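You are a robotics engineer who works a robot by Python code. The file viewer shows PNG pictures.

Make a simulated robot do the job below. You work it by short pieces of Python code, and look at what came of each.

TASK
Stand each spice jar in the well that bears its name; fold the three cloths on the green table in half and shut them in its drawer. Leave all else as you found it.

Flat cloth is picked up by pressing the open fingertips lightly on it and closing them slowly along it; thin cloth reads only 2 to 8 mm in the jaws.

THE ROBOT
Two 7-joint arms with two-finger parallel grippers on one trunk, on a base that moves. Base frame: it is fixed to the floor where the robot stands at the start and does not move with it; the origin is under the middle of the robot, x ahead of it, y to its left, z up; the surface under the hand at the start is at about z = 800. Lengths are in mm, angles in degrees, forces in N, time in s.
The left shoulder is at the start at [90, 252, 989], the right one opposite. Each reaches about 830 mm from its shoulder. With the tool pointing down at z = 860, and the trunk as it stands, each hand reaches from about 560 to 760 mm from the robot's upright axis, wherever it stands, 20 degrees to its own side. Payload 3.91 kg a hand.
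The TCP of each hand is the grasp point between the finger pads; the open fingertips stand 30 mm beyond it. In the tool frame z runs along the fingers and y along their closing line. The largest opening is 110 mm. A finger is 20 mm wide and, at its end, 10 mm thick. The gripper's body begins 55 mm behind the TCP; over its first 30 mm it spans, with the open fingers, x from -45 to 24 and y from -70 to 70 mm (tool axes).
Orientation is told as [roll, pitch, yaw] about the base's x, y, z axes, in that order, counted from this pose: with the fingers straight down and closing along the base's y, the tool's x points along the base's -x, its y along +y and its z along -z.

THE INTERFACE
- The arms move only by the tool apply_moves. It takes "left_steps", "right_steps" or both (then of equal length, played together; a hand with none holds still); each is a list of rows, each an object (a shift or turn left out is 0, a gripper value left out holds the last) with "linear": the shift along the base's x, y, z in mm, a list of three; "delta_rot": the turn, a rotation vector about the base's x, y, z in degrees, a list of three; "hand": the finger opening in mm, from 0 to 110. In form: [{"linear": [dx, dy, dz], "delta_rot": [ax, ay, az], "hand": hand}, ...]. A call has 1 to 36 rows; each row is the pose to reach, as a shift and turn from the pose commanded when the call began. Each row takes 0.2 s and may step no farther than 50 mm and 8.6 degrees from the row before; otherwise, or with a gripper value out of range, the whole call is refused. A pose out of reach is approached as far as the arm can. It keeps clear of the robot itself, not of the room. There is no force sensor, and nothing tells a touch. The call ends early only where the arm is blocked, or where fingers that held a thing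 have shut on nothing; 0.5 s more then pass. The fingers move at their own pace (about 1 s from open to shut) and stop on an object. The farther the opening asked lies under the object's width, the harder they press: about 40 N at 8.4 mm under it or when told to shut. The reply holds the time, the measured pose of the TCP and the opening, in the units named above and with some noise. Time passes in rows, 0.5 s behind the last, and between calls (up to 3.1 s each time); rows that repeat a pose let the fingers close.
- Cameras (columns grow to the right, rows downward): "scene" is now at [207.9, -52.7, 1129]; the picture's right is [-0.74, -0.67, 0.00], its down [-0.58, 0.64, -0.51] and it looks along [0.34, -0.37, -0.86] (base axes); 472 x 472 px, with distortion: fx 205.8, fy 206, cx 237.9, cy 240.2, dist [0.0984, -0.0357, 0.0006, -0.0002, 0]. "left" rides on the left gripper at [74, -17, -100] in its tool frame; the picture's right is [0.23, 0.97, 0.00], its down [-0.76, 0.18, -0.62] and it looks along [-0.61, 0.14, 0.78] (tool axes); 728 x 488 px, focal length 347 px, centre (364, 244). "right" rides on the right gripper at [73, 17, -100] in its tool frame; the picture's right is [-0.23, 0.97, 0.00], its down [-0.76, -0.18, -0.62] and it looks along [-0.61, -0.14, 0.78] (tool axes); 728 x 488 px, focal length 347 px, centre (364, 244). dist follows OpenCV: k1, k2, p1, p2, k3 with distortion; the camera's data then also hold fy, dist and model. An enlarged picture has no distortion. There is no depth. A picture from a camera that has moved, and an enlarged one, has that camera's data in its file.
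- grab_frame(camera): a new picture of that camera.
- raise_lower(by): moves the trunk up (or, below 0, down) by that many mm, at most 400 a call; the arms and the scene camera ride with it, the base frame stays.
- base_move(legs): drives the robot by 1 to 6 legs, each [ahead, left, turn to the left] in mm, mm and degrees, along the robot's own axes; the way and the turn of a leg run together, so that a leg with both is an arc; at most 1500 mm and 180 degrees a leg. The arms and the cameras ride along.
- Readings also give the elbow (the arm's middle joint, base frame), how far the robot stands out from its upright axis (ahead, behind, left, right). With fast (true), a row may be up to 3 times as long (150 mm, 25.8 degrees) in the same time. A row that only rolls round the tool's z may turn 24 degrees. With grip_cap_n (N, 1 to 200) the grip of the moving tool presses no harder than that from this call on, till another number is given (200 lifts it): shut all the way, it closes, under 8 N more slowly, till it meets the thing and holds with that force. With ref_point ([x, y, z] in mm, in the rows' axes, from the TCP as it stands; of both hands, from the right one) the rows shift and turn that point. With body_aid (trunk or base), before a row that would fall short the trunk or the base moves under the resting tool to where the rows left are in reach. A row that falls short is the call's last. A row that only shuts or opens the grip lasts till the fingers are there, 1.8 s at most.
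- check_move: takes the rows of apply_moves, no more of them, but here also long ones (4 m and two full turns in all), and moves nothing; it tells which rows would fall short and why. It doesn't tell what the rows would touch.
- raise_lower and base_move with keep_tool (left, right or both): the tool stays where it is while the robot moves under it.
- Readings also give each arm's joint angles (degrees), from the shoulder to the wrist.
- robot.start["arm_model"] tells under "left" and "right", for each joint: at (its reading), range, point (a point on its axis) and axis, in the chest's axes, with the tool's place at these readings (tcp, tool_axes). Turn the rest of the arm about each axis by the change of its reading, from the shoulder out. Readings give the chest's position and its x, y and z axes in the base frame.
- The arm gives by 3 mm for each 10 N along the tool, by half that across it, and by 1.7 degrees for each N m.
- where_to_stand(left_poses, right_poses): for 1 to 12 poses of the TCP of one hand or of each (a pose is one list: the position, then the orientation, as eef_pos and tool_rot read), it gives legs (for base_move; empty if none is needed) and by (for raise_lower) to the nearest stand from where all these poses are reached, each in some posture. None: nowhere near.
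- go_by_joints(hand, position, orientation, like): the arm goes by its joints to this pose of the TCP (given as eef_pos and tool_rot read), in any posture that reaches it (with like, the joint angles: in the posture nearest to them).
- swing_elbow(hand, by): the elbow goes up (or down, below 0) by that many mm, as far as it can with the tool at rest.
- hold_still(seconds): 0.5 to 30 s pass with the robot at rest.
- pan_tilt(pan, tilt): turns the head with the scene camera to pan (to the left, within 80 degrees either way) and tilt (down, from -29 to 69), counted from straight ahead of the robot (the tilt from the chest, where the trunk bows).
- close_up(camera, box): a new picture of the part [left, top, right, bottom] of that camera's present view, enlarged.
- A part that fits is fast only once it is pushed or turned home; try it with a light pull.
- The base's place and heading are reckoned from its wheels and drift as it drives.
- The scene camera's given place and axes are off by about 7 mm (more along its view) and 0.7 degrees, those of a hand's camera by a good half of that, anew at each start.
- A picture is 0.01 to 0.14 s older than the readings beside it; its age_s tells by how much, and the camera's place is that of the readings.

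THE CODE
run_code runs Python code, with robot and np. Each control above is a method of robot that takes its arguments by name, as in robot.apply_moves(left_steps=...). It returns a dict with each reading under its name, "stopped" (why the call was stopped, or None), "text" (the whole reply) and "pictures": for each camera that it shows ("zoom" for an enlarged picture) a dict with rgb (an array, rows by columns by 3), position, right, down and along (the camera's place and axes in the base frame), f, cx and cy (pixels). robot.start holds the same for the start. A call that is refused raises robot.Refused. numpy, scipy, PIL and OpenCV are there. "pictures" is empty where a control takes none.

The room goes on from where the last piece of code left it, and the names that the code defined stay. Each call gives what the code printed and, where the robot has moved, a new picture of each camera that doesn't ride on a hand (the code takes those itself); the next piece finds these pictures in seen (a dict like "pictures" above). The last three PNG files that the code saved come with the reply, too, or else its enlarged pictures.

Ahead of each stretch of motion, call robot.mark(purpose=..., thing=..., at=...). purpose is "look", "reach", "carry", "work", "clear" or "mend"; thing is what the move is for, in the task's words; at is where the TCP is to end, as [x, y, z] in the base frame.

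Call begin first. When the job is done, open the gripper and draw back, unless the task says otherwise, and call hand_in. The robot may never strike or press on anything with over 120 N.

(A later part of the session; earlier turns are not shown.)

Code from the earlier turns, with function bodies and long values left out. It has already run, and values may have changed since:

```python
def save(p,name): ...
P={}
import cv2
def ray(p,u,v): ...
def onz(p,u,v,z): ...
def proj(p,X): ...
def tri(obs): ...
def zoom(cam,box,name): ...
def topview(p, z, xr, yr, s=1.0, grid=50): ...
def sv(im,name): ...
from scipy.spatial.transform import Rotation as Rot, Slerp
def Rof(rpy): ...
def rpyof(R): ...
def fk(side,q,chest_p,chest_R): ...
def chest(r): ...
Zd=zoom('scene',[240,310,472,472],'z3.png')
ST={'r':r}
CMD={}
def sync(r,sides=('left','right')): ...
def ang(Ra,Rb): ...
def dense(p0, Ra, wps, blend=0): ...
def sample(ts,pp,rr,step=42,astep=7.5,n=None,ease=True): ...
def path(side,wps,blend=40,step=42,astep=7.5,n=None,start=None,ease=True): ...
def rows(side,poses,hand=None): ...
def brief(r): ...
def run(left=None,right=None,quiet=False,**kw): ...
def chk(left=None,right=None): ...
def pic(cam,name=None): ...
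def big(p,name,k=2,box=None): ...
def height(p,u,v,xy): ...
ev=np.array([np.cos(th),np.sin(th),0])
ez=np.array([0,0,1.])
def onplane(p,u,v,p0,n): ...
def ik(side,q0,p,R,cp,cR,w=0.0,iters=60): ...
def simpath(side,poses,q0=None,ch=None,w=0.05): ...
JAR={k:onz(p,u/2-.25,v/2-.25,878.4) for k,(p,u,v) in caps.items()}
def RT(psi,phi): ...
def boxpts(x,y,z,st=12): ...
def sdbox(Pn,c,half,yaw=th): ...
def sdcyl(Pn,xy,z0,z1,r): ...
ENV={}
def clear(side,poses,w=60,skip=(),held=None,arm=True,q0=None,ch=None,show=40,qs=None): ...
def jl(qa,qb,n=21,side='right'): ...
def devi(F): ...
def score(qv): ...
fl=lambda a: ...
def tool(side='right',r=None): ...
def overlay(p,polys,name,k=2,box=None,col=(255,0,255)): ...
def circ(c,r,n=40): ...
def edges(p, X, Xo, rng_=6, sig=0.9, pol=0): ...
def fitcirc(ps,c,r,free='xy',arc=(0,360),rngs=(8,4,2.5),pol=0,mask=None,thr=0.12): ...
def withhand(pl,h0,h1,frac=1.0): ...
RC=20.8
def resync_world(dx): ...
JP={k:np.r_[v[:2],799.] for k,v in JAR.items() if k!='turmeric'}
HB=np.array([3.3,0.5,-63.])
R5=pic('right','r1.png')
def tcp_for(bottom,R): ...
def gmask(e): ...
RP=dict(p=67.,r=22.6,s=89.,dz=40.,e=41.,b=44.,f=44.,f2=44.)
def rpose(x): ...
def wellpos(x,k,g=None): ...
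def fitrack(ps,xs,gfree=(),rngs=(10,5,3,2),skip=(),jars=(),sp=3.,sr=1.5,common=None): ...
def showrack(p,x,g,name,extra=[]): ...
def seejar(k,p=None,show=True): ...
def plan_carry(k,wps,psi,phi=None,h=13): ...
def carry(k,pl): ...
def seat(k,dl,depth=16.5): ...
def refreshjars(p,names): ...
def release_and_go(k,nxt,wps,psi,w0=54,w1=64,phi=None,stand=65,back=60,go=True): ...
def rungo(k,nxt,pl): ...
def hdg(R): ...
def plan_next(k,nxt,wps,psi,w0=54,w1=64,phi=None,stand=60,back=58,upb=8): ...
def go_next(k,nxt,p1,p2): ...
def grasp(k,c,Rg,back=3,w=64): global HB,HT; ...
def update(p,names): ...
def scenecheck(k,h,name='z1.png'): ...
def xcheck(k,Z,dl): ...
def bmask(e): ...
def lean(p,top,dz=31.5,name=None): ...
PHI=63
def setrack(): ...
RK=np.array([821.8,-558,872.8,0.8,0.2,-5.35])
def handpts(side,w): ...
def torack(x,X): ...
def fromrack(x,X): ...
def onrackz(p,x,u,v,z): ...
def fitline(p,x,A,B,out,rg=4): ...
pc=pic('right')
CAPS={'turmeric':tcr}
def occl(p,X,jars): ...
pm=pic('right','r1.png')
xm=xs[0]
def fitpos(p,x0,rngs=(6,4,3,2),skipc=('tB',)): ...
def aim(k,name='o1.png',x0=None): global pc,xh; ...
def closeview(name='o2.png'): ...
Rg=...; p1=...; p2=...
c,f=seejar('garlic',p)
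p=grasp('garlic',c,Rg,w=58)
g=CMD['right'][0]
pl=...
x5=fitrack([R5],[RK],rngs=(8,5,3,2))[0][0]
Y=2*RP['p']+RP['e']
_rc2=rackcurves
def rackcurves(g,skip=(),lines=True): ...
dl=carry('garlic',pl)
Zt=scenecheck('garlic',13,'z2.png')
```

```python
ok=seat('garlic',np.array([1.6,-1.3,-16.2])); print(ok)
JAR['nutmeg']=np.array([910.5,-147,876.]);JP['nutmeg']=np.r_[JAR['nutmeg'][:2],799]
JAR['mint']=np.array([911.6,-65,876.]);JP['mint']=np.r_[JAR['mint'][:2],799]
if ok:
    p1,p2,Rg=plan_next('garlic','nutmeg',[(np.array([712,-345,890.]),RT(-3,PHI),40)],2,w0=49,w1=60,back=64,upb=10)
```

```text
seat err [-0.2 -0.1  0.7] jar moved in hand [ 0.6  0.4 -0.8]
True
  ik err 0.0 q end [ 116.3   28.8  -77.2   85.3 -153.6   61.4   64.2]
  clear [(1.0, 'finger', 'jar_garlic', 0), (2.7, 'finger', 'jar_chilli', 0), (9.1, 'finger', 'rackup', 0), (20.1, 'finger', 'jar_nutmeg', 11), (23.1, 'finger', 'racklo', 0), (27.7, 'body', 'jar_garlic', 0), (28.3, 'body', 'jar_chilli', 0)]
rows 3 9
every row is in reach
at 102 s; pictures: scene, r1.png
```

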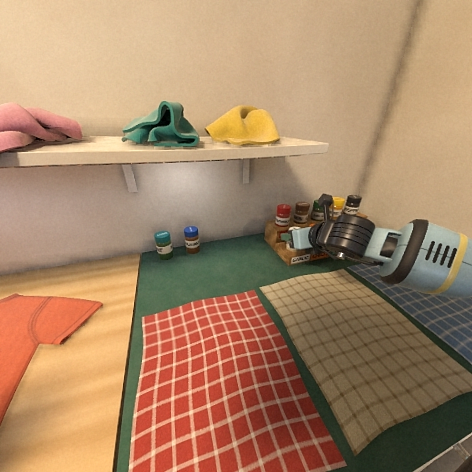

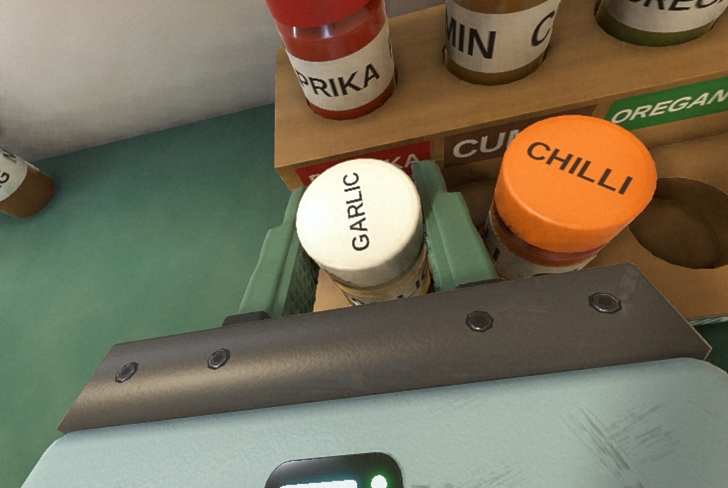

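```python
p1,p2,Rg=plan_next('garlic','nutmeg',[(np.array([690,-335,890.]),RT(-3,PHI),40)],2,w0=49,w1=60,back=66,upb=10)
out=clear('right',path('right',[(np.array([690,-335,890.]),RT(-3,PHI),40),p2[-1][:2]],start=p1[-1][:2],step=10),w=52,show=25,arm=False)
go_next('garlic','nutmeg',p1,p2)
p=pic('right','r0.png');c,f=seejar('nutmeg',p); update(p,['mint'])
assert abs(f[0][3]-20.8)<0.8 and np.linalg.norm(c-JAR['nutmeg'])<8
g=np.r_[c[:2],862.5]-4*hdg(Rg); out=clear('right',path('right',[(g,Rg)],step=10),w=60,show=25)
assert min(o[0] for o in out)>4
p=grasp('nutmeg',c,Rg,back=4,w=60); update(p,['mint'])
g=CMD['right'][0]
pl=plan_carry('nutmeg',[(g+[-45,-15,27],Rg,25),(np.array([680,-360,900.]),RT(-3,PHI),70),(np.array([668,-490,902.]),RT(-5,PHI),50),(np.array([655,-675,912.]),RT(-8,PHI),45)],-8,h=16)
```

```text
ik err 0.0 q end [ 116.3   28.8  -77.2   85.3 -153.6   61.4   64.3]
  clear [(1.0, 'finger', 'jar_garlic', 0), (2.7, 'finger', 'jar_chilli', 0), (9.1, 'finger', 'rackup', 0), (20.1, 'finger', 'jar_nutmeg', 11), (23.1, 'finger', 'racklo', 0), (27.7, 'body', 'jar_garlic', 0), (28.3, 'body', 'jar_chilli', 0)]
rows 3 9
every row is in reach
  clear [(15.0, 'finger', 'jar_garlic', 2), (17.3, 'finger', 'jar_nutmeg', 33)]
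q [110.2, 27.0, -67.6, 85.4, -156.8, 63.9, 58.3] elbow [479.1, -379.9, 910.0] w 59.0
nutmeg (array([ 910.7, -147.1,  876. ,   21. ]), 72, 0.02034792014513787) [ 909.6 -147.3  877.1   20.8]
 upd mint [911.6 -65.  876. ] (array([912.3, -63.1, 876. ,  21.1]), 72, 0.20429564269770237)
  ik err 0.0 q end [ 121.1   21.8  -87.    66.8 -148.9   48.6   65.1]
  clear [(8.3, 'finger', 'jar_nutmeg', 6), (8.6, 'finger', 'backwall', 6), (16.5, 'finger', 'jar_mint', 5)]
  ik err 0.0 q end [ 116.4   21.2  -78.1   66.8 -152.2   51.    59.5]
  clear [(8.3, 'finger', 'jar_nutmeg', 2), (8.6, 'finger', 'backwall', 2)]
width 41.2 HT [14.2 -1.  -3.4] [14.4 -0.9 -3.8] (72, 0.23972372819971954) elbow [493.9, -340.0, 914.9]
 upd mint [912.3 -63.1 876. ] (array([912.1, -62.7, 876. ,  21.5]), 72, 0.2108041952028376)
  ik err 0.0 q end [110.9  80.4 -69.2  71.  -90.4  31.3  -4.3]
  clear [(8.3, 'held', 'table', 0), (10.0, 'finger', 'jar_cloves', 17), (10.1, 'held', 'racklo', 7), (19.2, 'held', 'rackup', 17), (20.9, 'finger', 'jar_garlic', 7), (23.3, 'finger', 'rackup', 17), (23.8, 'held', 'jar_cloves', 17), (25.8, 'finger', 'jar_chilli', 11), (27.7, 'finger', 'backwall', 0)]
rows 18 hover [ 725.3 -683.2  907.6]
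every row is in reach
at 106 s; pictures: scene, r0.png, r1.png
```

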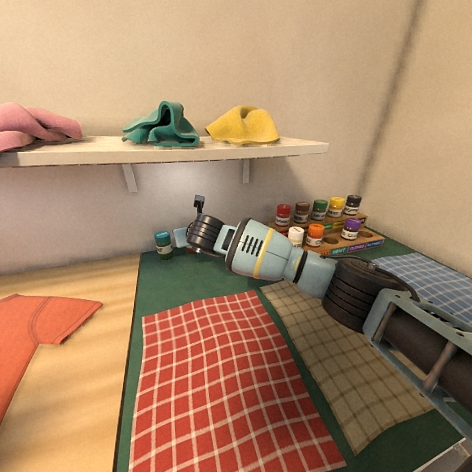

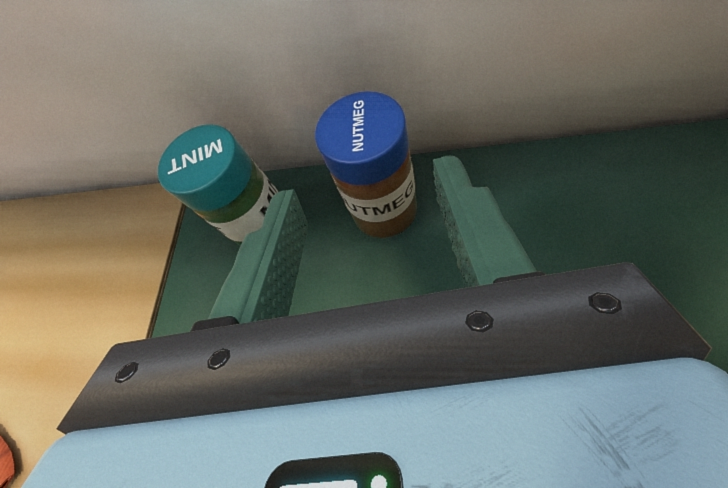

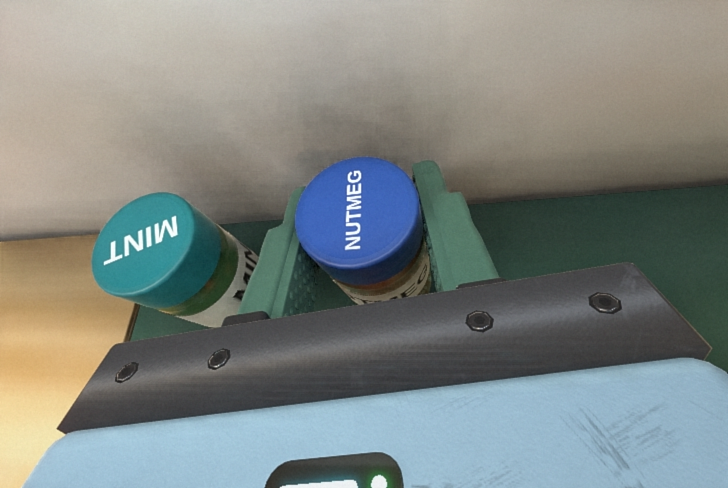

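```python
pl=plan_carry('nutmeg',[(g+[-45,-15,27],Rg,25),(np.array([678,-360,905.]),RT(-3,PHI),70),(np.array([665,-490,908.]),RT(-5,PHI),50),(np.array([652,-678,914.]),RT(-7,PHI),45)],-7,h=16)
dl=carry('nutmeg',pl)
Zt=scenecheck('nutmeg',13,'z2.png')
try: xcheck('nutmeg',Zt,dl)
except Exception as e: print(e)
```

```text
ik err 0.0 q end [111.   80.4 -69.3  70.3 -87.7  31.5  -7.3]
  clear [(8.4, 'held', 'table', 0), (9.9, 'finger', 'jar_cloves', 17), (13.6, 'held', 'racklo', 7), (19.2, 'held', 'rackup', 17), (22.2, 'finger', 'jar_garlic', 7), (23.7, 'finger', 'rackup', 17), (23.8, 'held', 'jar_cloves', 17), (27.9, 'finger', 'backwall', 0)]
rows 18 hover [ 725.4 -683.3  907.6]
every row is in reach
q [103.6, 79.8, -59.8, 70.3, -89.6, 32.9, -7.2] elbow [262.1, -576.1, 966.9] err [-0.3 -0.5  0.4]
jar in hand moved [ 0.4  0.2 -0.9]
rack [ 822.6 -557.7  877.8    0.8   -0.    -5.5] 125 0.21 corr [  0.8   1.2 -11.8]
scene: jar offset,width [(-2.1, 45.0), (-2.2, 44.7), (-0.5, 41.3), (-0.0, 38.1)] hand cam says -1.3 well fit (array([ 727.2, -696.9,  828.8,   22.8]), 72, 0.026344532523776307)
at 110 s; pictures: scene, o1.png, z2.png
```

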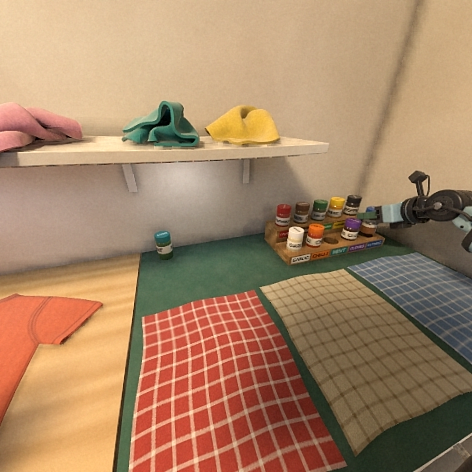

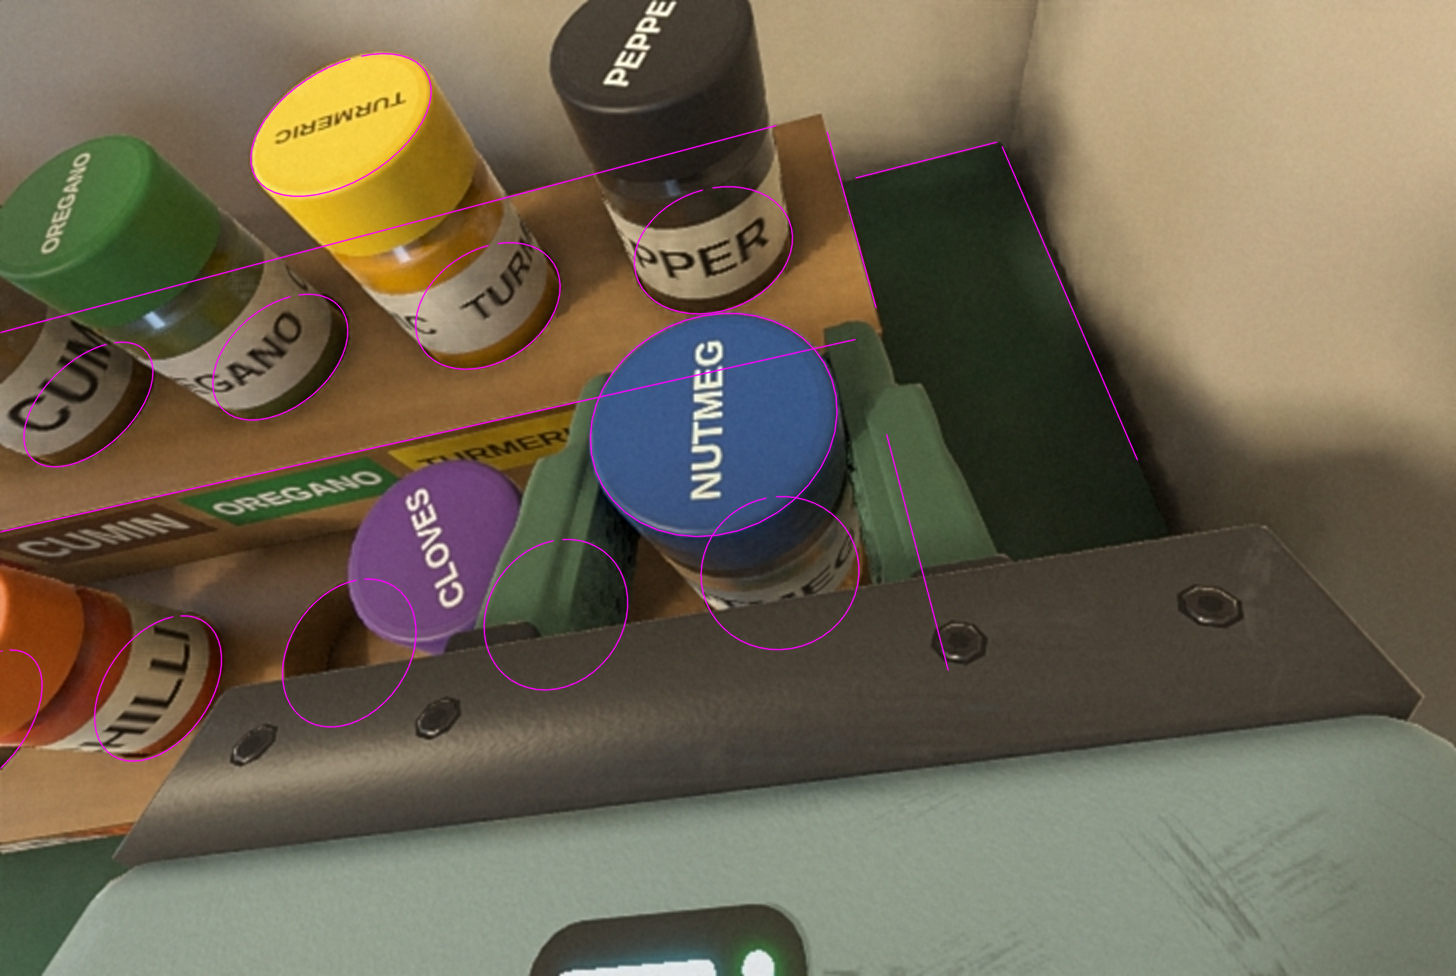

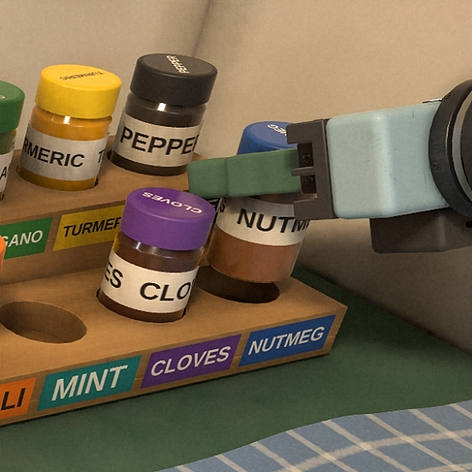

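```python
f=fitcirc(pc,wellpos(xh,'cloves')+[0,0,60.],RC,'xy',mask=gmask,rngs=(6,3,2)); print(torack(xh,f[0][:3])[0]-torack(xh,wellpos(xh,'cloves'))[0])
ok=seat('nutmeg',dl+[0.7,0.5,0]); print(ok)
JAR['mint']=np.array([911.6,-65,876.]);JP['mint']=np.r_[JAR['mint'][:2],799]
if ok:
    p1,p2,Rg=plan_next('nutmeg','mint',[(np.array([668,-490,895.]),RT(-4,PHI),50),(np.array([685,-330,890.]),RT(0,PHI),80)],6,w0=49,w1=62,back=72,upb=10)
```

```text
[-0.1  0.9 60. ]
seat err [-0.3 -0.5  0.2] jar moved in hand [ 1.   0.4 -1.3]
True
  ik err 0.0 q end [ 119.5   19.6  -81.8   79.7 -152.8   60.2   66.8]
  clear [(2.2, 'finger', 'jar_nutmeg', 0), (3.9, 'finger', 'jar_cloves', 0), (9.9, 'finger', 'rackup', 0), (19.4, 'finger', 'jar_garlic', 10), (20.8, 'finger', 'jar_mint', 19), (24.0, 'finger', 'jar_chilli', 8), (26.2, 'finger', 'racklo', 0)]
rows 3 17
every row is in reach
at 112 s; pictures: scene, r1.png
```

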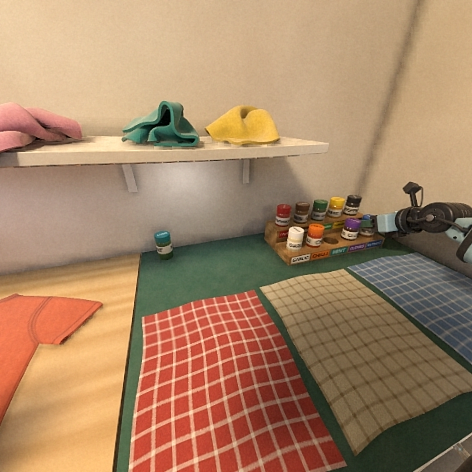

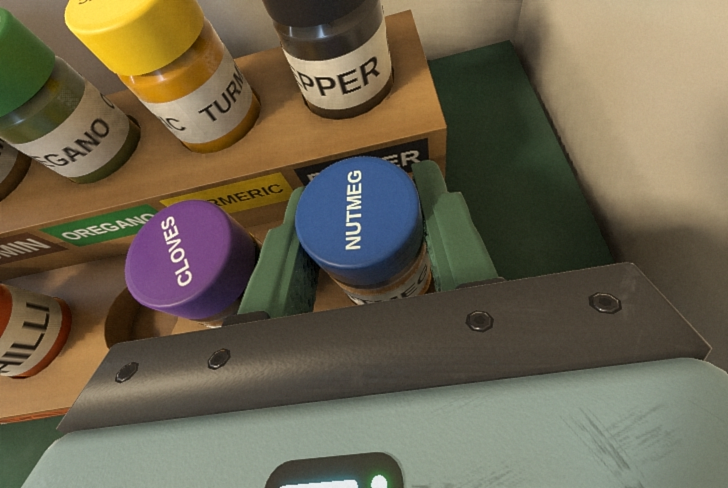

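```python
go_next('nutmeg','mint',p1,p2)
p=pic('right','r0.png');c,f=seejar('mint',p)
assert abs(f[0][3]-20.8)<0.8 and np.linalg.norm(c-JAR['mint'])<8
g=np.r_[c[:2],862.5]-3*hdg(Rg); out=clear('right',path('right',[(g,Rg)],step=10),w=62,show=25)
assert min(o[0] for o in out)>4
p=grasp('mint',c,Rg,back=3,w=62)
g=CMD['right'][0]
pl=plan_carry('mint',[(g+[-45,-25,27],Rg,25),(np.array([680,-350,905.]),RT(-3,PHI),70),(np.array([660,-547,915.]),RT(-5.4,PHI),25)],-5.4,h=15)
out=clear('right',path('right',[(np.array([660,-547,915.]),RT(-5.4,PHI),25),pl[-1][:2]],start=(np.array([680,-350,905.]),RT(-3,PHI)),step=8),w=41,held=HB,show=25,arm=False)
```

```text
q [111.1, 17.6, -68.4, 79.7, -158.2, 63.9, 57.3] elbow [496.1, -327.0, 910.1] w 61.2
mint (array([910.7, -65.7, 876. ,  20.8]), 72, 0.20857914038090036) [910.6 -65.8 876.2  20.8]
  ik err 0.0 q end [ 124.2   11.6  -92.8   59.4 -145.9   46.    67.4]
  clear [(8.9, 'finger', 'jar_mint', 7), (12.6, 'finger', 'backwall', 7)]
  ik err 0.0 q end [ 119.7   11.5  -83.8   59.4 -150.1   48.5   61.9]
  clear [(8.9, 'finger', 'jar_mint', 3), (12.6, 'finger', 'backwall', 3)]
width 40.8 HT [14.7 -1.  -3.6] [15.3 -0.8 -4.5] (72, 0.2353819514246104) elbow [505.1, -282.0, 914.0]
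  ik err 0.0 q end [ 114.2   80.2  -74.2   93.9 -121.1   35.6   33.1]
  clear [(7.6, 'held', 'table', 0), (7.9, 'finger', 'jar_cloves', 16), (9.7, 'finger', 'jar_chilli', 16), (15.0, 'held', 'racklo', 16), (19.2, 'held', 'rackup', 16), (23.7, 'held', 'jar_chilli', 16), (24.2, 'finger', 'jar_garlic', 9), (24.6, 'finger', 'rackup', 16), (24.9, 'held', 'jar_cloves', 16)]
rows 17 hover [ 737.7 -550.5  907.9]
every row is in reach
  clear [(7.9, 'finger', 'jar_cloves', 34), (9.7, 'finger', 'jar_chilli', 34), (15.0, 'held', 'racklo', 34), (19.2, 'held', 'rackup', 34), (23.7, 'held', 'jar_chilli', 34), (24.6, 'finger', 'rackup', 34), (24.8, 'held', 'jar_cloves', 33)]
at 119 s; pictures: scene, r0.png, r1.png
```

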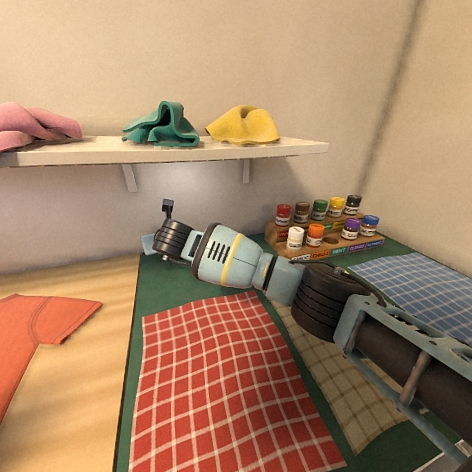

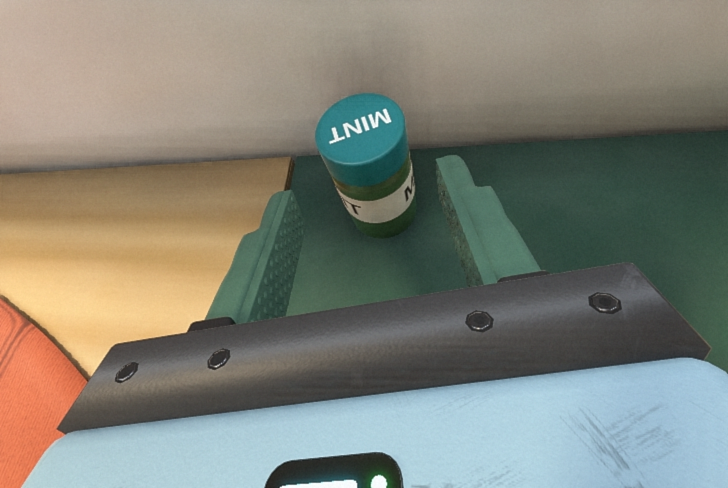

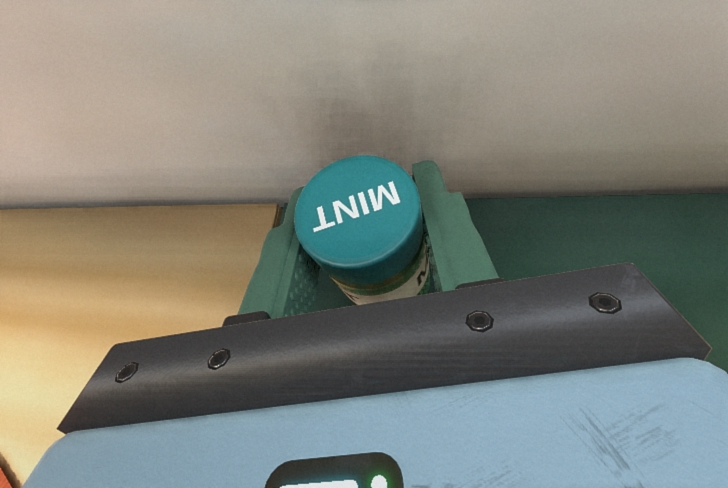

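```python
pl=plan_carry('mint',[(g+[-45,-25,27],Rg,25),(np.array([680,-350,908.]),RT(-3,PHI),70),(np.array([662,-543,930.]),RT(-5.4,PHI),25),(np.array([715,-548,922.]),RT(-5.4,PHI),15)],-5.4,h=15)
CAPS['cloves']=np.array([-80.75-0.1,-66.7+0.9,-42.5+60])
dl=carry('mint',pl)
Zt=scenecheck('mint',13,'z2.png')
try: xcheck('mint',Zt,dl)
except Exception as e: print(e)
```

```text
ik err 0.0 q end [ 114.3   80.2  -74.4   93.9 -121.1   35.6   33.2]
  clear [(7.6, 'held', 'table', 0), (7.9, 'finger', 'jar_cloves', 16), (9.7, 'finger', 'jar_chilli', 16), (15.0, 'held', 'racklo', 16), (19.2, 'held', 'rackup', 16), (23.7, 'held', 'jar_chilli', 16), (24.6, 'finger', 'rackup', 16), (24.9, 'held', 'jar_cloves', 16), (25.4, 'finger', 'jar_garlic', 9)]
rows 17 hover [ 737.7 -550.5  907.9]
every row is in reach
q [102.0, 79.4, -59.9, 93.9, -121.6, 37.6, 31.3] elbow [264.0, -575.1, 962.9] err [-0.3 -0.6  0.4]
jar in hand moved [ 1.2  0.5 -1.8]
rack [ 822.2 -557.9  873.5    0.8    0.1   -5.4] 213 0.24 corr [  0.9   0.7 -14.9]
scene: jar offset,width [(-2.4, 42.9), (-2.5, 43.3), (-2.5, 43.3), (-2.4, 43.5)] hand cam says -1.1 well fit (array([ 740.8, -560.1,  830.6,   22.8]), 72, 0.010873344658261588)
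at 123 s; pictures: scene, o1.png, z2.png
```

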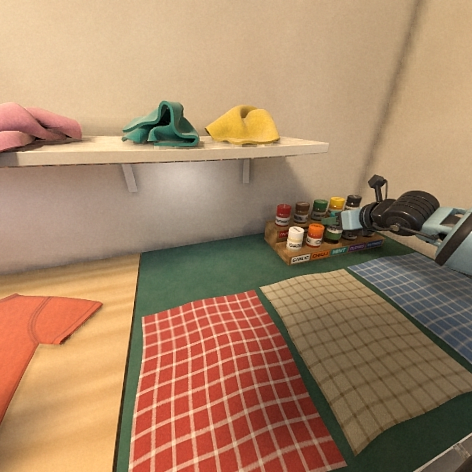

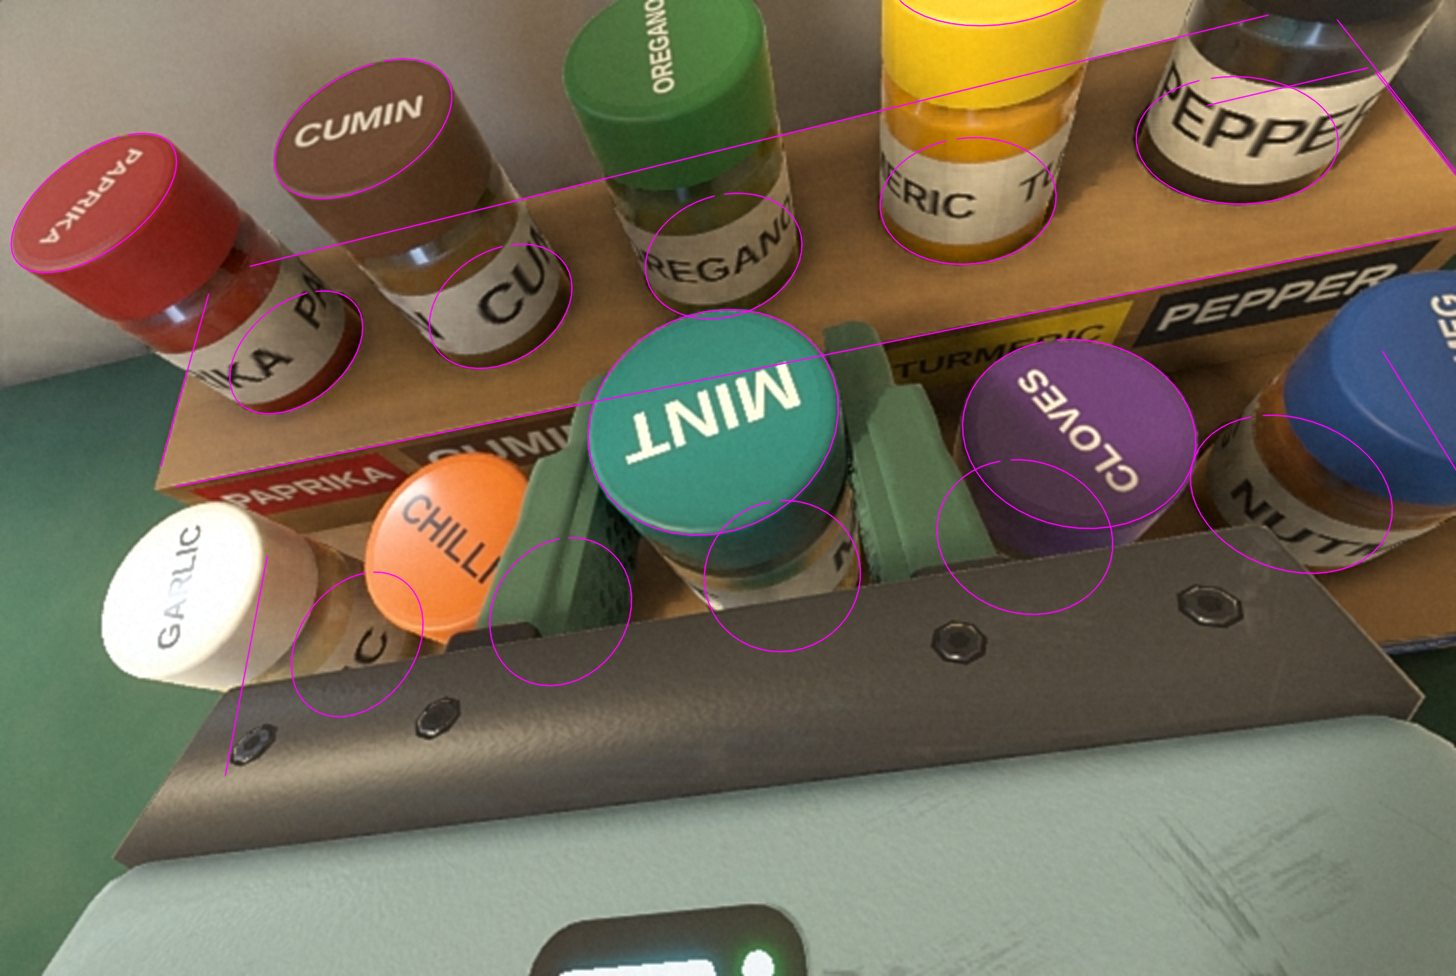

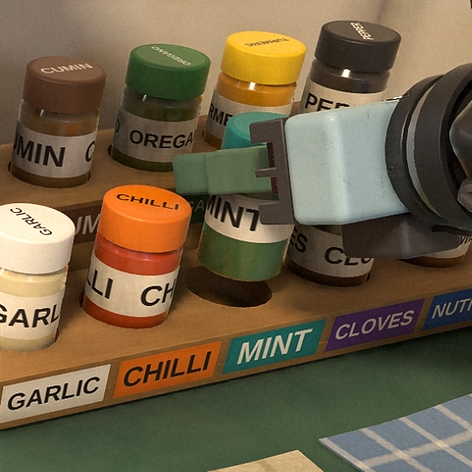

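```python
ok=seat('mint',np.array([1.9,1.2,-14.9])); print(ok)
if ok:
    p1,_,_=plan_next('mint',None,[],0,w0=49,back=80,upb=20)
    go_next('mint',None,p1,None)
    print(brief(ST['r']))
    pf=pic('right','r1.png'); Zt=zoom('scene',[262,180,392,290],'z1.png')
```

```text
seat err [0.2 0.2 0.1] jar moved in hand [ 1.1  0.5 -2.1]
True
  ik err 0.0 q end [  95.1   94.   -60.7  110.4 -127.8   32.4   44.9]
  clear [(2.6, 'finger', 'jar_mint', 0), (4.3, 'finger', 'jar_chilli', 0), (5.1, 'finger', 'jar_cloves', 0), (10.3, 'finger', 'rackup', 0), (23.3, 'finger', 'racklo', 0), (29.3, 'body', 'jar_chilli', 0), (29.6, 'body', 'jar_mint', 0)]
t=125.5 stop=None
 left [489.8, 289.0, 904.5] [0.1, 0.1, -45.1] w=110.0 q=[135.2, 66.7, -77.6, 129.2, -74.2, 103.4, -160.3] el=[337.2, 545.1, 1016.1]
 right [660.1, -541.7, 896.4] [-0.5, 63.1, 173.9] w=48.8 q=[93.9, 94.1, -59.6, 110.6, -128.3, 32.3, 45.8] el=[188.9, -585.9, 997.0]
 base [90.4, 2.6, -0.3] out [610.0, 320.0, 620.0, 650.0] chest [164.3, -0.2, 997.1] [0.8034, -0.0016, -0.5955]
at 126 s; pictures: scene, r1.png, z1.png
```

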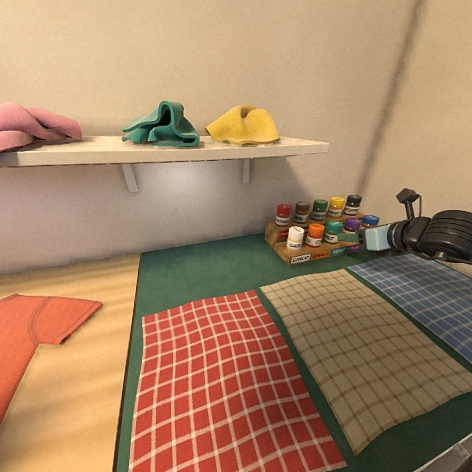

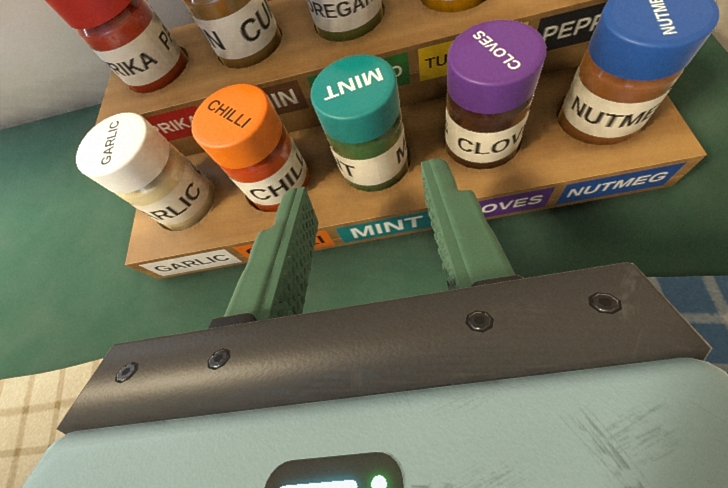

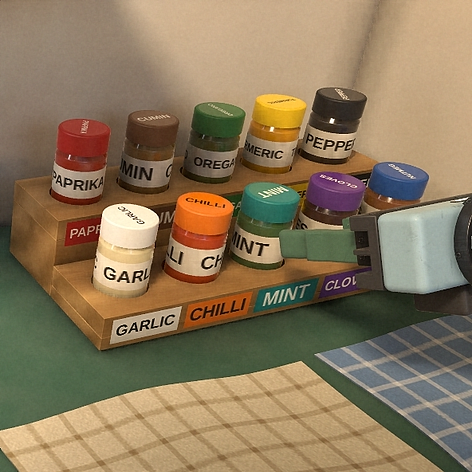

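```python
print('floor line',onz(P['right'],210,2,0),onz(P['right'],243,100,0))
robot.mark(purpose="reach",thing="drawer of the green table",at=fl(CMD['right'][0]))
r=robot.raise_lower(by=200,keep_tool='both'); ST['r']=r; print(brief(r)); print(r['text']); sync(r)
L2=pic('left','l1.png')
```

```text
floor line [ 231.6 -744.2    0. ] [ 451.8 -765.1    0. ]
t=128.1 stop=None
 left [489.7, 289.1, 904.3] [0.0, 0.0, -45.1] w=110.0 q=[117.6, 66.9, -90.1, 128.6, -91.6, 89.0, -163.3] el=[318.1, 546.1, 1100.0]
 right [660.0, -541.8, 896.1] [-0.2, 63.0, 174.7] w=48.8 q=[85.0, 86.1, -75.1, 102.3, -159.5, 22.0, 71.6] el=[205.0, -582.9, 1082.9]
 base [90.3, 2.6, -0.3] out [600.0, 300.0, 610.0, 640.0] chest [141.8, -0.4, 1115.1] [0.8714, -0.0019, -0.4905]
clock: 128.1
left_eef_pos: [489.7, 289.1, 904.3]
left_tool_rot: [0.0, 0.0, -45.1]
left_width: 110.0
left_joint angles: [117.6, 66.9, -90.1, 128.6, -91.6, 89.0, -163.3]
left_elbow: [318.1, 546.1, 1100.0]
right_eef_pos: [660.0, -541.8, 896.1]
right_tool_rot: [-0.2, 63.0, 174.7]
right_width: 48.8
right_joint angles: [85.0, 86.1, -75.1, 102.3, -159.5, 22.0, 71.6]
right_elbow: [205.0, -582.9, 1082.9]
right hand out of reach, approached as far as the arm can: row 1
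trunk travel left (down, up): [-371.0, 143.0]
robot x, y, heading: [90.3, 2.6, -0.3]
stands out: [600.0, 300.0, 610.0, 640.0]
chest position: [141.8, -0.4, 1115.1]
chest axes: [[0.8714, -0.0019, -0.4905], [0.0022, 1.0, -0.0001], [0.4905, -0.001, 0.8714]]
head pan, tilt: [-25.0, 30.1]
at 128 s; pictures: scene, l1.png
```

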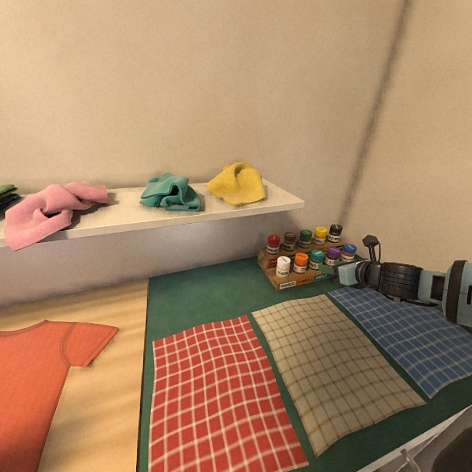

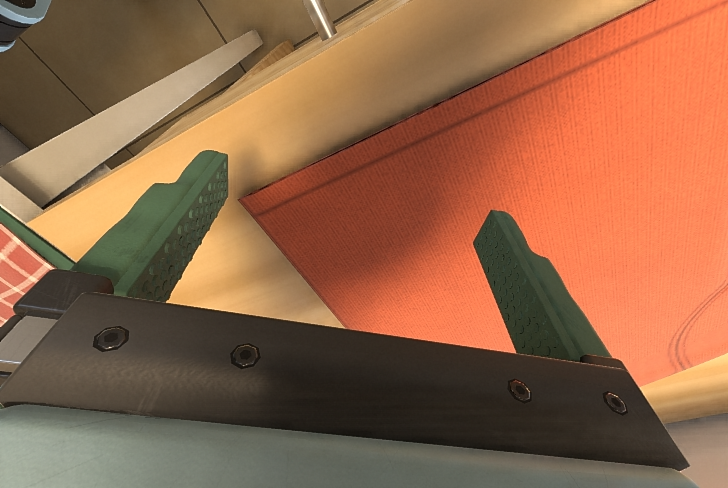

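```python
Rl=Rot.from_rotvec(np.radians([0,42,0])).as_matrix()@CMD['left'][1]
tgt=np.array([385,280,935.])
pl=path('left',[(tgt,Rl)]); print(Rl[:,2]); out=clear('left',pl,w=110,show=60); chk(left=pl)
```

```text
[-0.7  0.  -0.7]
  ik err 0.0 q end [ 117.1   63.   -92.9  123.9  -56.   106.1 -159.6]
  clear []
every row is in reach
at 128 s; pictures: scene
```

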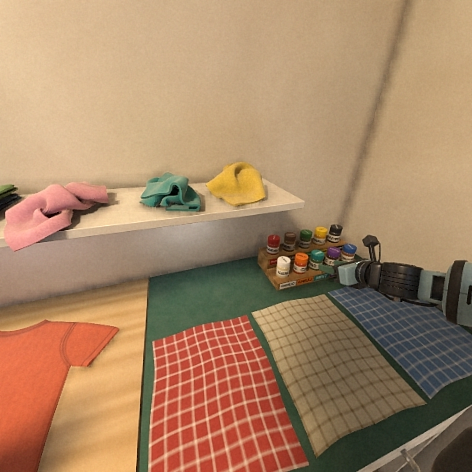

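```python
robot.mark(purpose="look",thing="room for the drawer in front of the robot's leg",at=fl(tgt))
r=run(left=pl)
L3=pic('left','l1.png')
# side view in the robot's mid plane
def sideview(p,y,xr,zr,s=1.0,grid=50):
    xs=np.arange(xr[0],xr[1],1/s); zs=np.arange(zr[1],zr[0],-1/s); X,Z=np.meshgrid(xs,zs)
    Pn=np.stack([X.ravel(),np.full(X.size,y),Z.ravel()],1); uv=proj(p,Pn); uv[(Pn-p['position'])@p['along']<20]=-10
    im=np.ascontiguousarray(cv2.remap(p['rgb'],uv[:,0].reshape(X.shape).astype('f4'),uv[:,1].reshape(X.shape).astype('f4'),cv2.INTER_CUBIC)); ov=im.copy()
    for x in range(int(np.ceil(xr[0]/grid)*grid),xr[1],grid):
        c=int((x-xr[0])*s);cv2.line(ov,(c,0),(c,im.shape[0]),(0,255,255),1);[cv2.putText(i,str(x),(c+2,12),0,0.4,(255,255,0),1) for i in (im,ov)]
    for z in range(int(np.ceil(zr[0]/grid)*grid),zr[1],grid):
        c=int((zr[1]-z)*s);cv2.line(ov,(0,c),(im.shape[1],c),(0,255,255),1);[cv2.putText(i,str(z),(2,c-2),0,0.4,(255,255,0),1) for i in (im,ov)]
    return cv2.addWeighted(im,0.7,ov,0.3,0)
sv(sideview(L3,2.6,(-250,500),(0,1100),0.9),'t1.png')
```

```text
t=129.9 stop=None
 left [385.4, 279.9, 935.3] [-32.6, 28.3, -53.6] w=110.0 q=[115.9, 62.9, -91.7, 123.7, -56.2, 106.6, -159.4] el=[338.1, 534.0, 1095.0]
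 right [660.1, -541.9, 896.4] [-0.3, 63.0, 174.6] w=48.8 q=[84.9, 86.0, -75.1, 102.2, -159.8, 21.9, 71.9] el=[205.0, -582.0, 1082.8]
 base [90.3, 2.6, -0.3] out [600.0, 300.0, 600.0, 640.0] chest [141.6, -0.4, 1116.2] [0.8721, -0.0019, -0.4893]
at 130 s; pictures: scene, l1.png, t1.png
```

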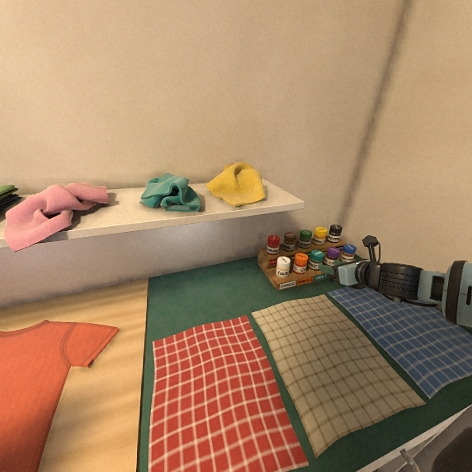

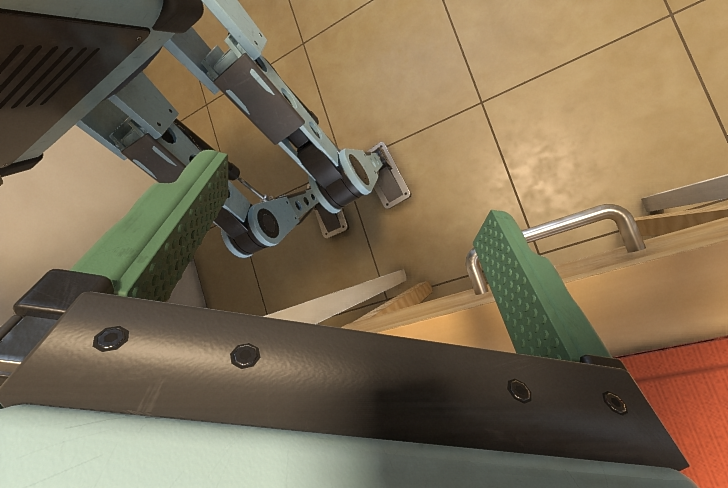

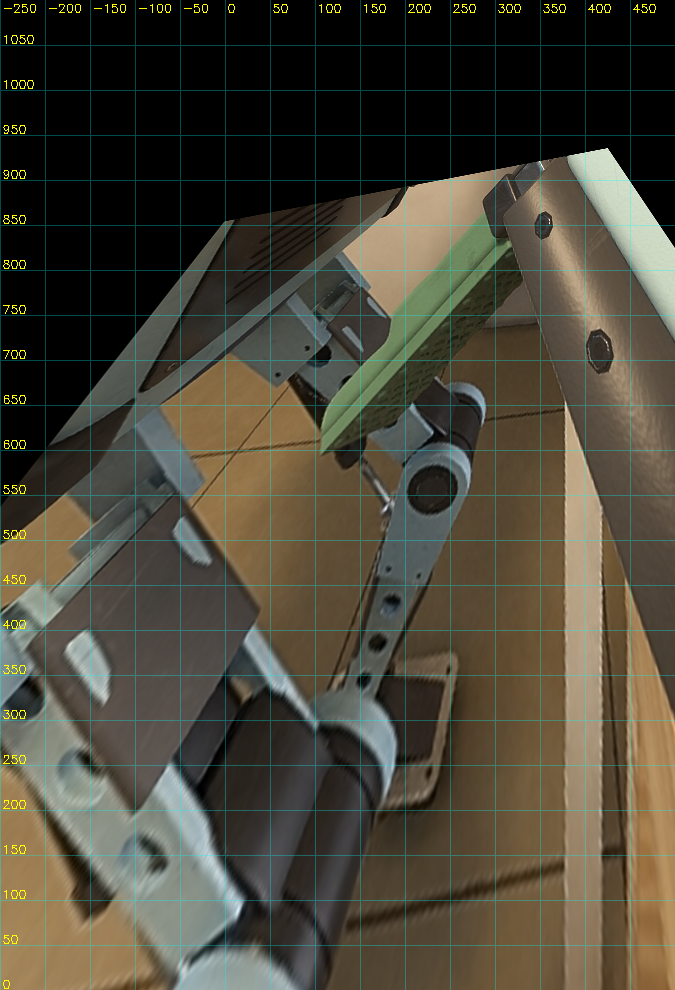

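```python
def mirror(p,uvL,uvR,y0=2.6):
    a=ray(p,*uvL)[0];b=ray(p,*uvR)[0].copy();o=np.array(p['position']);o2=o.copy();o2[1]=2*y0-o2[1];b[1]*=-1
    A=np.stack([a,-b],1);t=np.linalg.lstsq(A,o2-o,rcond=None)[0]; X=o+a*t[0];X2=o2+b*t[1]; return (X+X2)/2-[90.3,2.6,0],np.linalg.norm(X-X2)
print('knee',mirror(L3,(342,178),(252,228)))
print('toe',mirror(L3,(399,203),(335,234)))
print('thigh plate top',mirror(L3,(231,70),(135,148)))
print('thigh plate low',mirror(L3,(289,135),(175,185)))
print('hip',mirror(L3,(187,45),(100,125)))
Zl=zoom('left',[0,0,430,290],'z1.png')
```

```text
knee (array([ 93.2, 115.3, 441.1]), np.float64(3.4662938809796864))
toe (array([104.1, 115.6,  37.6]), np.float64(5.538252248730695))
thigh plate top (array([-37.2, 105.2, 665.9]), np.float64(1.0478986680544204))
thigh plate low (array([ 31. , 112.6, 598.3]), np.float64(34.73548116659934))
hip (array([-52.4,  92.3, 721.4]), np.float64(2.4776318513140607))
at 130 s; pictures: z1.png
```

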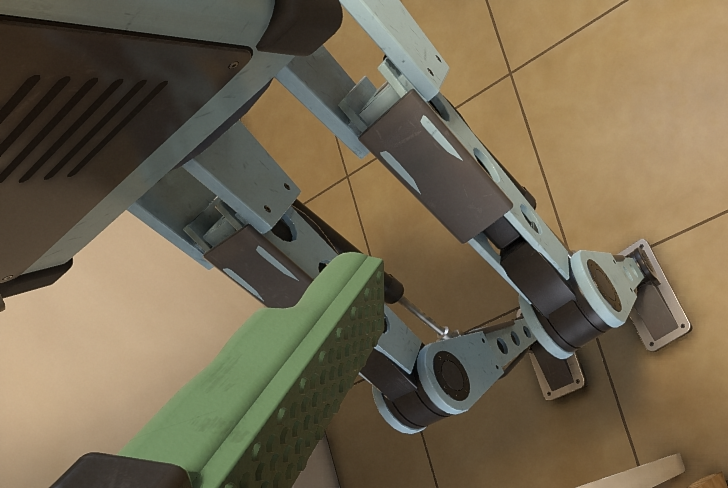

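```python
print('belly',mirror(L3,(170,30),(35,165)))
th=np.radians(-5.4); ev=np.array([np.cos(th),np.sin(th),0]); eu=np.array([-np.sin(th),np.cos(th),0])
OT=np.array([329.3,-350.2,0])
def W(v,u,z): return OT+ev*v+eu*u+ez*z
def T_(X): d=np.array(X)-OT; return np.stack([d@ev,d@eu,d@ez],-1)
for uv in [(360,102),(531,77)]: print('post',T_(onplane(P['right'],*uv,W(0,0,0),ev)))
for uv in [(400,41),(490,24)]: print('bar',T_(onz(P['right'],*uv,729)))
print('drawer front',T_(onplane(P['right'],133,143,W(0,0,0),ev)),T_(onplane(P['right'],178,112,W(0,0,0),ev)),T_(onplane(P['right'],700,35,W(0,0,0),ev)),T_(onplane(Zd,31,408,W(0,0,0),ev)),T_(onplane(Zd,38,363,W(0,0,0),ev)))
def chest_at(b,hd,dz=0):
    Rz=Rot.from_euler('z',hd,degrees=True).as_matrix(); pit=np.radians(29.3-0.058*dz)
    cR=np.array([[np.cos(pit),0,np.sin(pit)],[0,1,0],[-np.sin(pit),0,np.cos(pit)]])
    return Rz@np.array([51.3-0.19*dz,0,1116+dz])+np.r_[b[:2],0],Rz@cR
def Rpinch(side,lean=10,fwd=0):
    s=1 if side=='left' else -1
    a=np.radians(lean); z=-ez*np.cos(a)-s*eu*np.sin(a); x=-s*eu*np.cos(a)+ez*np.sin(a)
    R=np.stack([x,np.cross(z,x),z],1)
    return Rot.from_rotvec(-eu*np.radians(fwd)).as_matrix()@R
def Rhandle(phi,beta): 
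    a=np.radians(phi); z=ev*np.sin(a)-ez*np.cos(a); x=eu; y=np.cross(z,x); b=np.radians(beta)
    z2=z*np.cos(b)+x*np.sin(b); x2=x*np.cos(b)-z*np.sin(b); return np.stack([x2,y,z2],1)
def test(side,seq,q0,ch,names):
    q=np.array(q0,float); cur=fk(side,q,*ch)[:2]
    for nm,s in zip(names,seq):
        o=simpath(side,path(side,[s],start=cur),q0=q,ch=ch); q=o[-1][0]; cur=s
        print(' ',side,nm,q.round(0),'err %.0f'%max(x[1] for x in o),'elbow',T_(o[-1][3][3]).round(0))
b=W(-375,290,0); ch=chest_at(b,-15.4); print(b,T_(fk('left',[0]*7,*ch)[2][1]),T_(fk('right',[0]*7,*ch)[2][1]))
qR=[100,75,-75,110,-100,70,-20]
for phi,beta in ((30,0),(40,20),(45,0),(55,25)):
    print(phi,beta);Rh=Rhandle(phi,beta)
    test('right',[(W(-60,0,830),Rh),(W(-45,0,729),Rh),(W(-160,0,729),Rh),(W(-275,0,729),Rh)],qR,ch,['pre','grasp','mid','pulled'])
```

```text
belly (array([  5.1, 130.8, 793.6]), np.float64(6.759751240160917))
post [ -0.  -55.6 735.3]
post [  0.   61.  733.8]
bar [-32.4 -24.8 729. ]
bar [-34.1  32.2 729. ]
drawer front [  -0.  -213.2  755.3] [   0.  -208.6  691. ] [ -0.  200.5 688.8] [ -0.  229.8 674.1] [ -0.  228.3 765.3]
[-16.7 -26.2   0. ] [-263.5  526.2 1106.2] [-351.1   29.9 1106.2]
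30 0
  right pre [ 113.   63. -110.  139. -135.   67.  -13.] err 38 elbow [-227. -279. 1076.]
  right grasp [  86.   61. -103.  135. -164.   67.   -7.] err 32 elbow [-248. -269.  998.]
  right mid [  -8.  -22.   18.  142. -164.   76. -130.] err 27 elbow [-494.  175.  842.]
  right pulled [ -37.  -22.   23.  142. -135.   52. -148.] err 39 elbow [-603.  189.  955.]
40 20
  right pre [  88.   82.  -95.  143. -151.   34.  -24.] err 12 elbow [-346. -302. 1065.]
  right grasp [  42.   69.  -58.  131. -162.   35.  -30.] err 0 elbow [-358. -276.  972.]
  right mid [ -22.   55.   -4.  141. -157.   33.  -62.] err 0 elbow [-529. -213.  960.]
  right pulled [ -53.   41.   10.  143. -143.   17.  -93.] err 0 elbow [-628. -147. 1044.]
45 0
  right pre [  14.   25.   -5.  140. -159.   76.  -77.] err 57 elbow [-423. -100.  807.]
  right grasp [   4.  -23.   17.  134. -159.   67. -133.] err 43 elbow [-436.  166.  813.]
  right mid [ -19.  -22.   17.  141. -148.   55. -139.] err 14 elbow [-540.  184.  877.]
  right pulled [ -42.  -22.   22.  141. -116.   43. -163.] err 16 elbow [-614.  194.  982.]
55 25
  right pre [  -1.   68.   -8.  144. -155.   28.  -48.] err 0 elbow [-444. -265.  978.]
  right grasp [   5.   51.  -17.  127. -143.   23.  -77.] err 0 elbow [-458. -208.  897.]
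  right mid [ -27.   49.   -2.  135. -137.   12.  -94.] err 0 elbow [-558. -188.  960.]
  right pulled [ -54.   56.    1.  134. -130.  -14. -109.] err 0 elbow [-577. -212. 1056.]
at 130 s; pictures: none, as the robot has not moved
```

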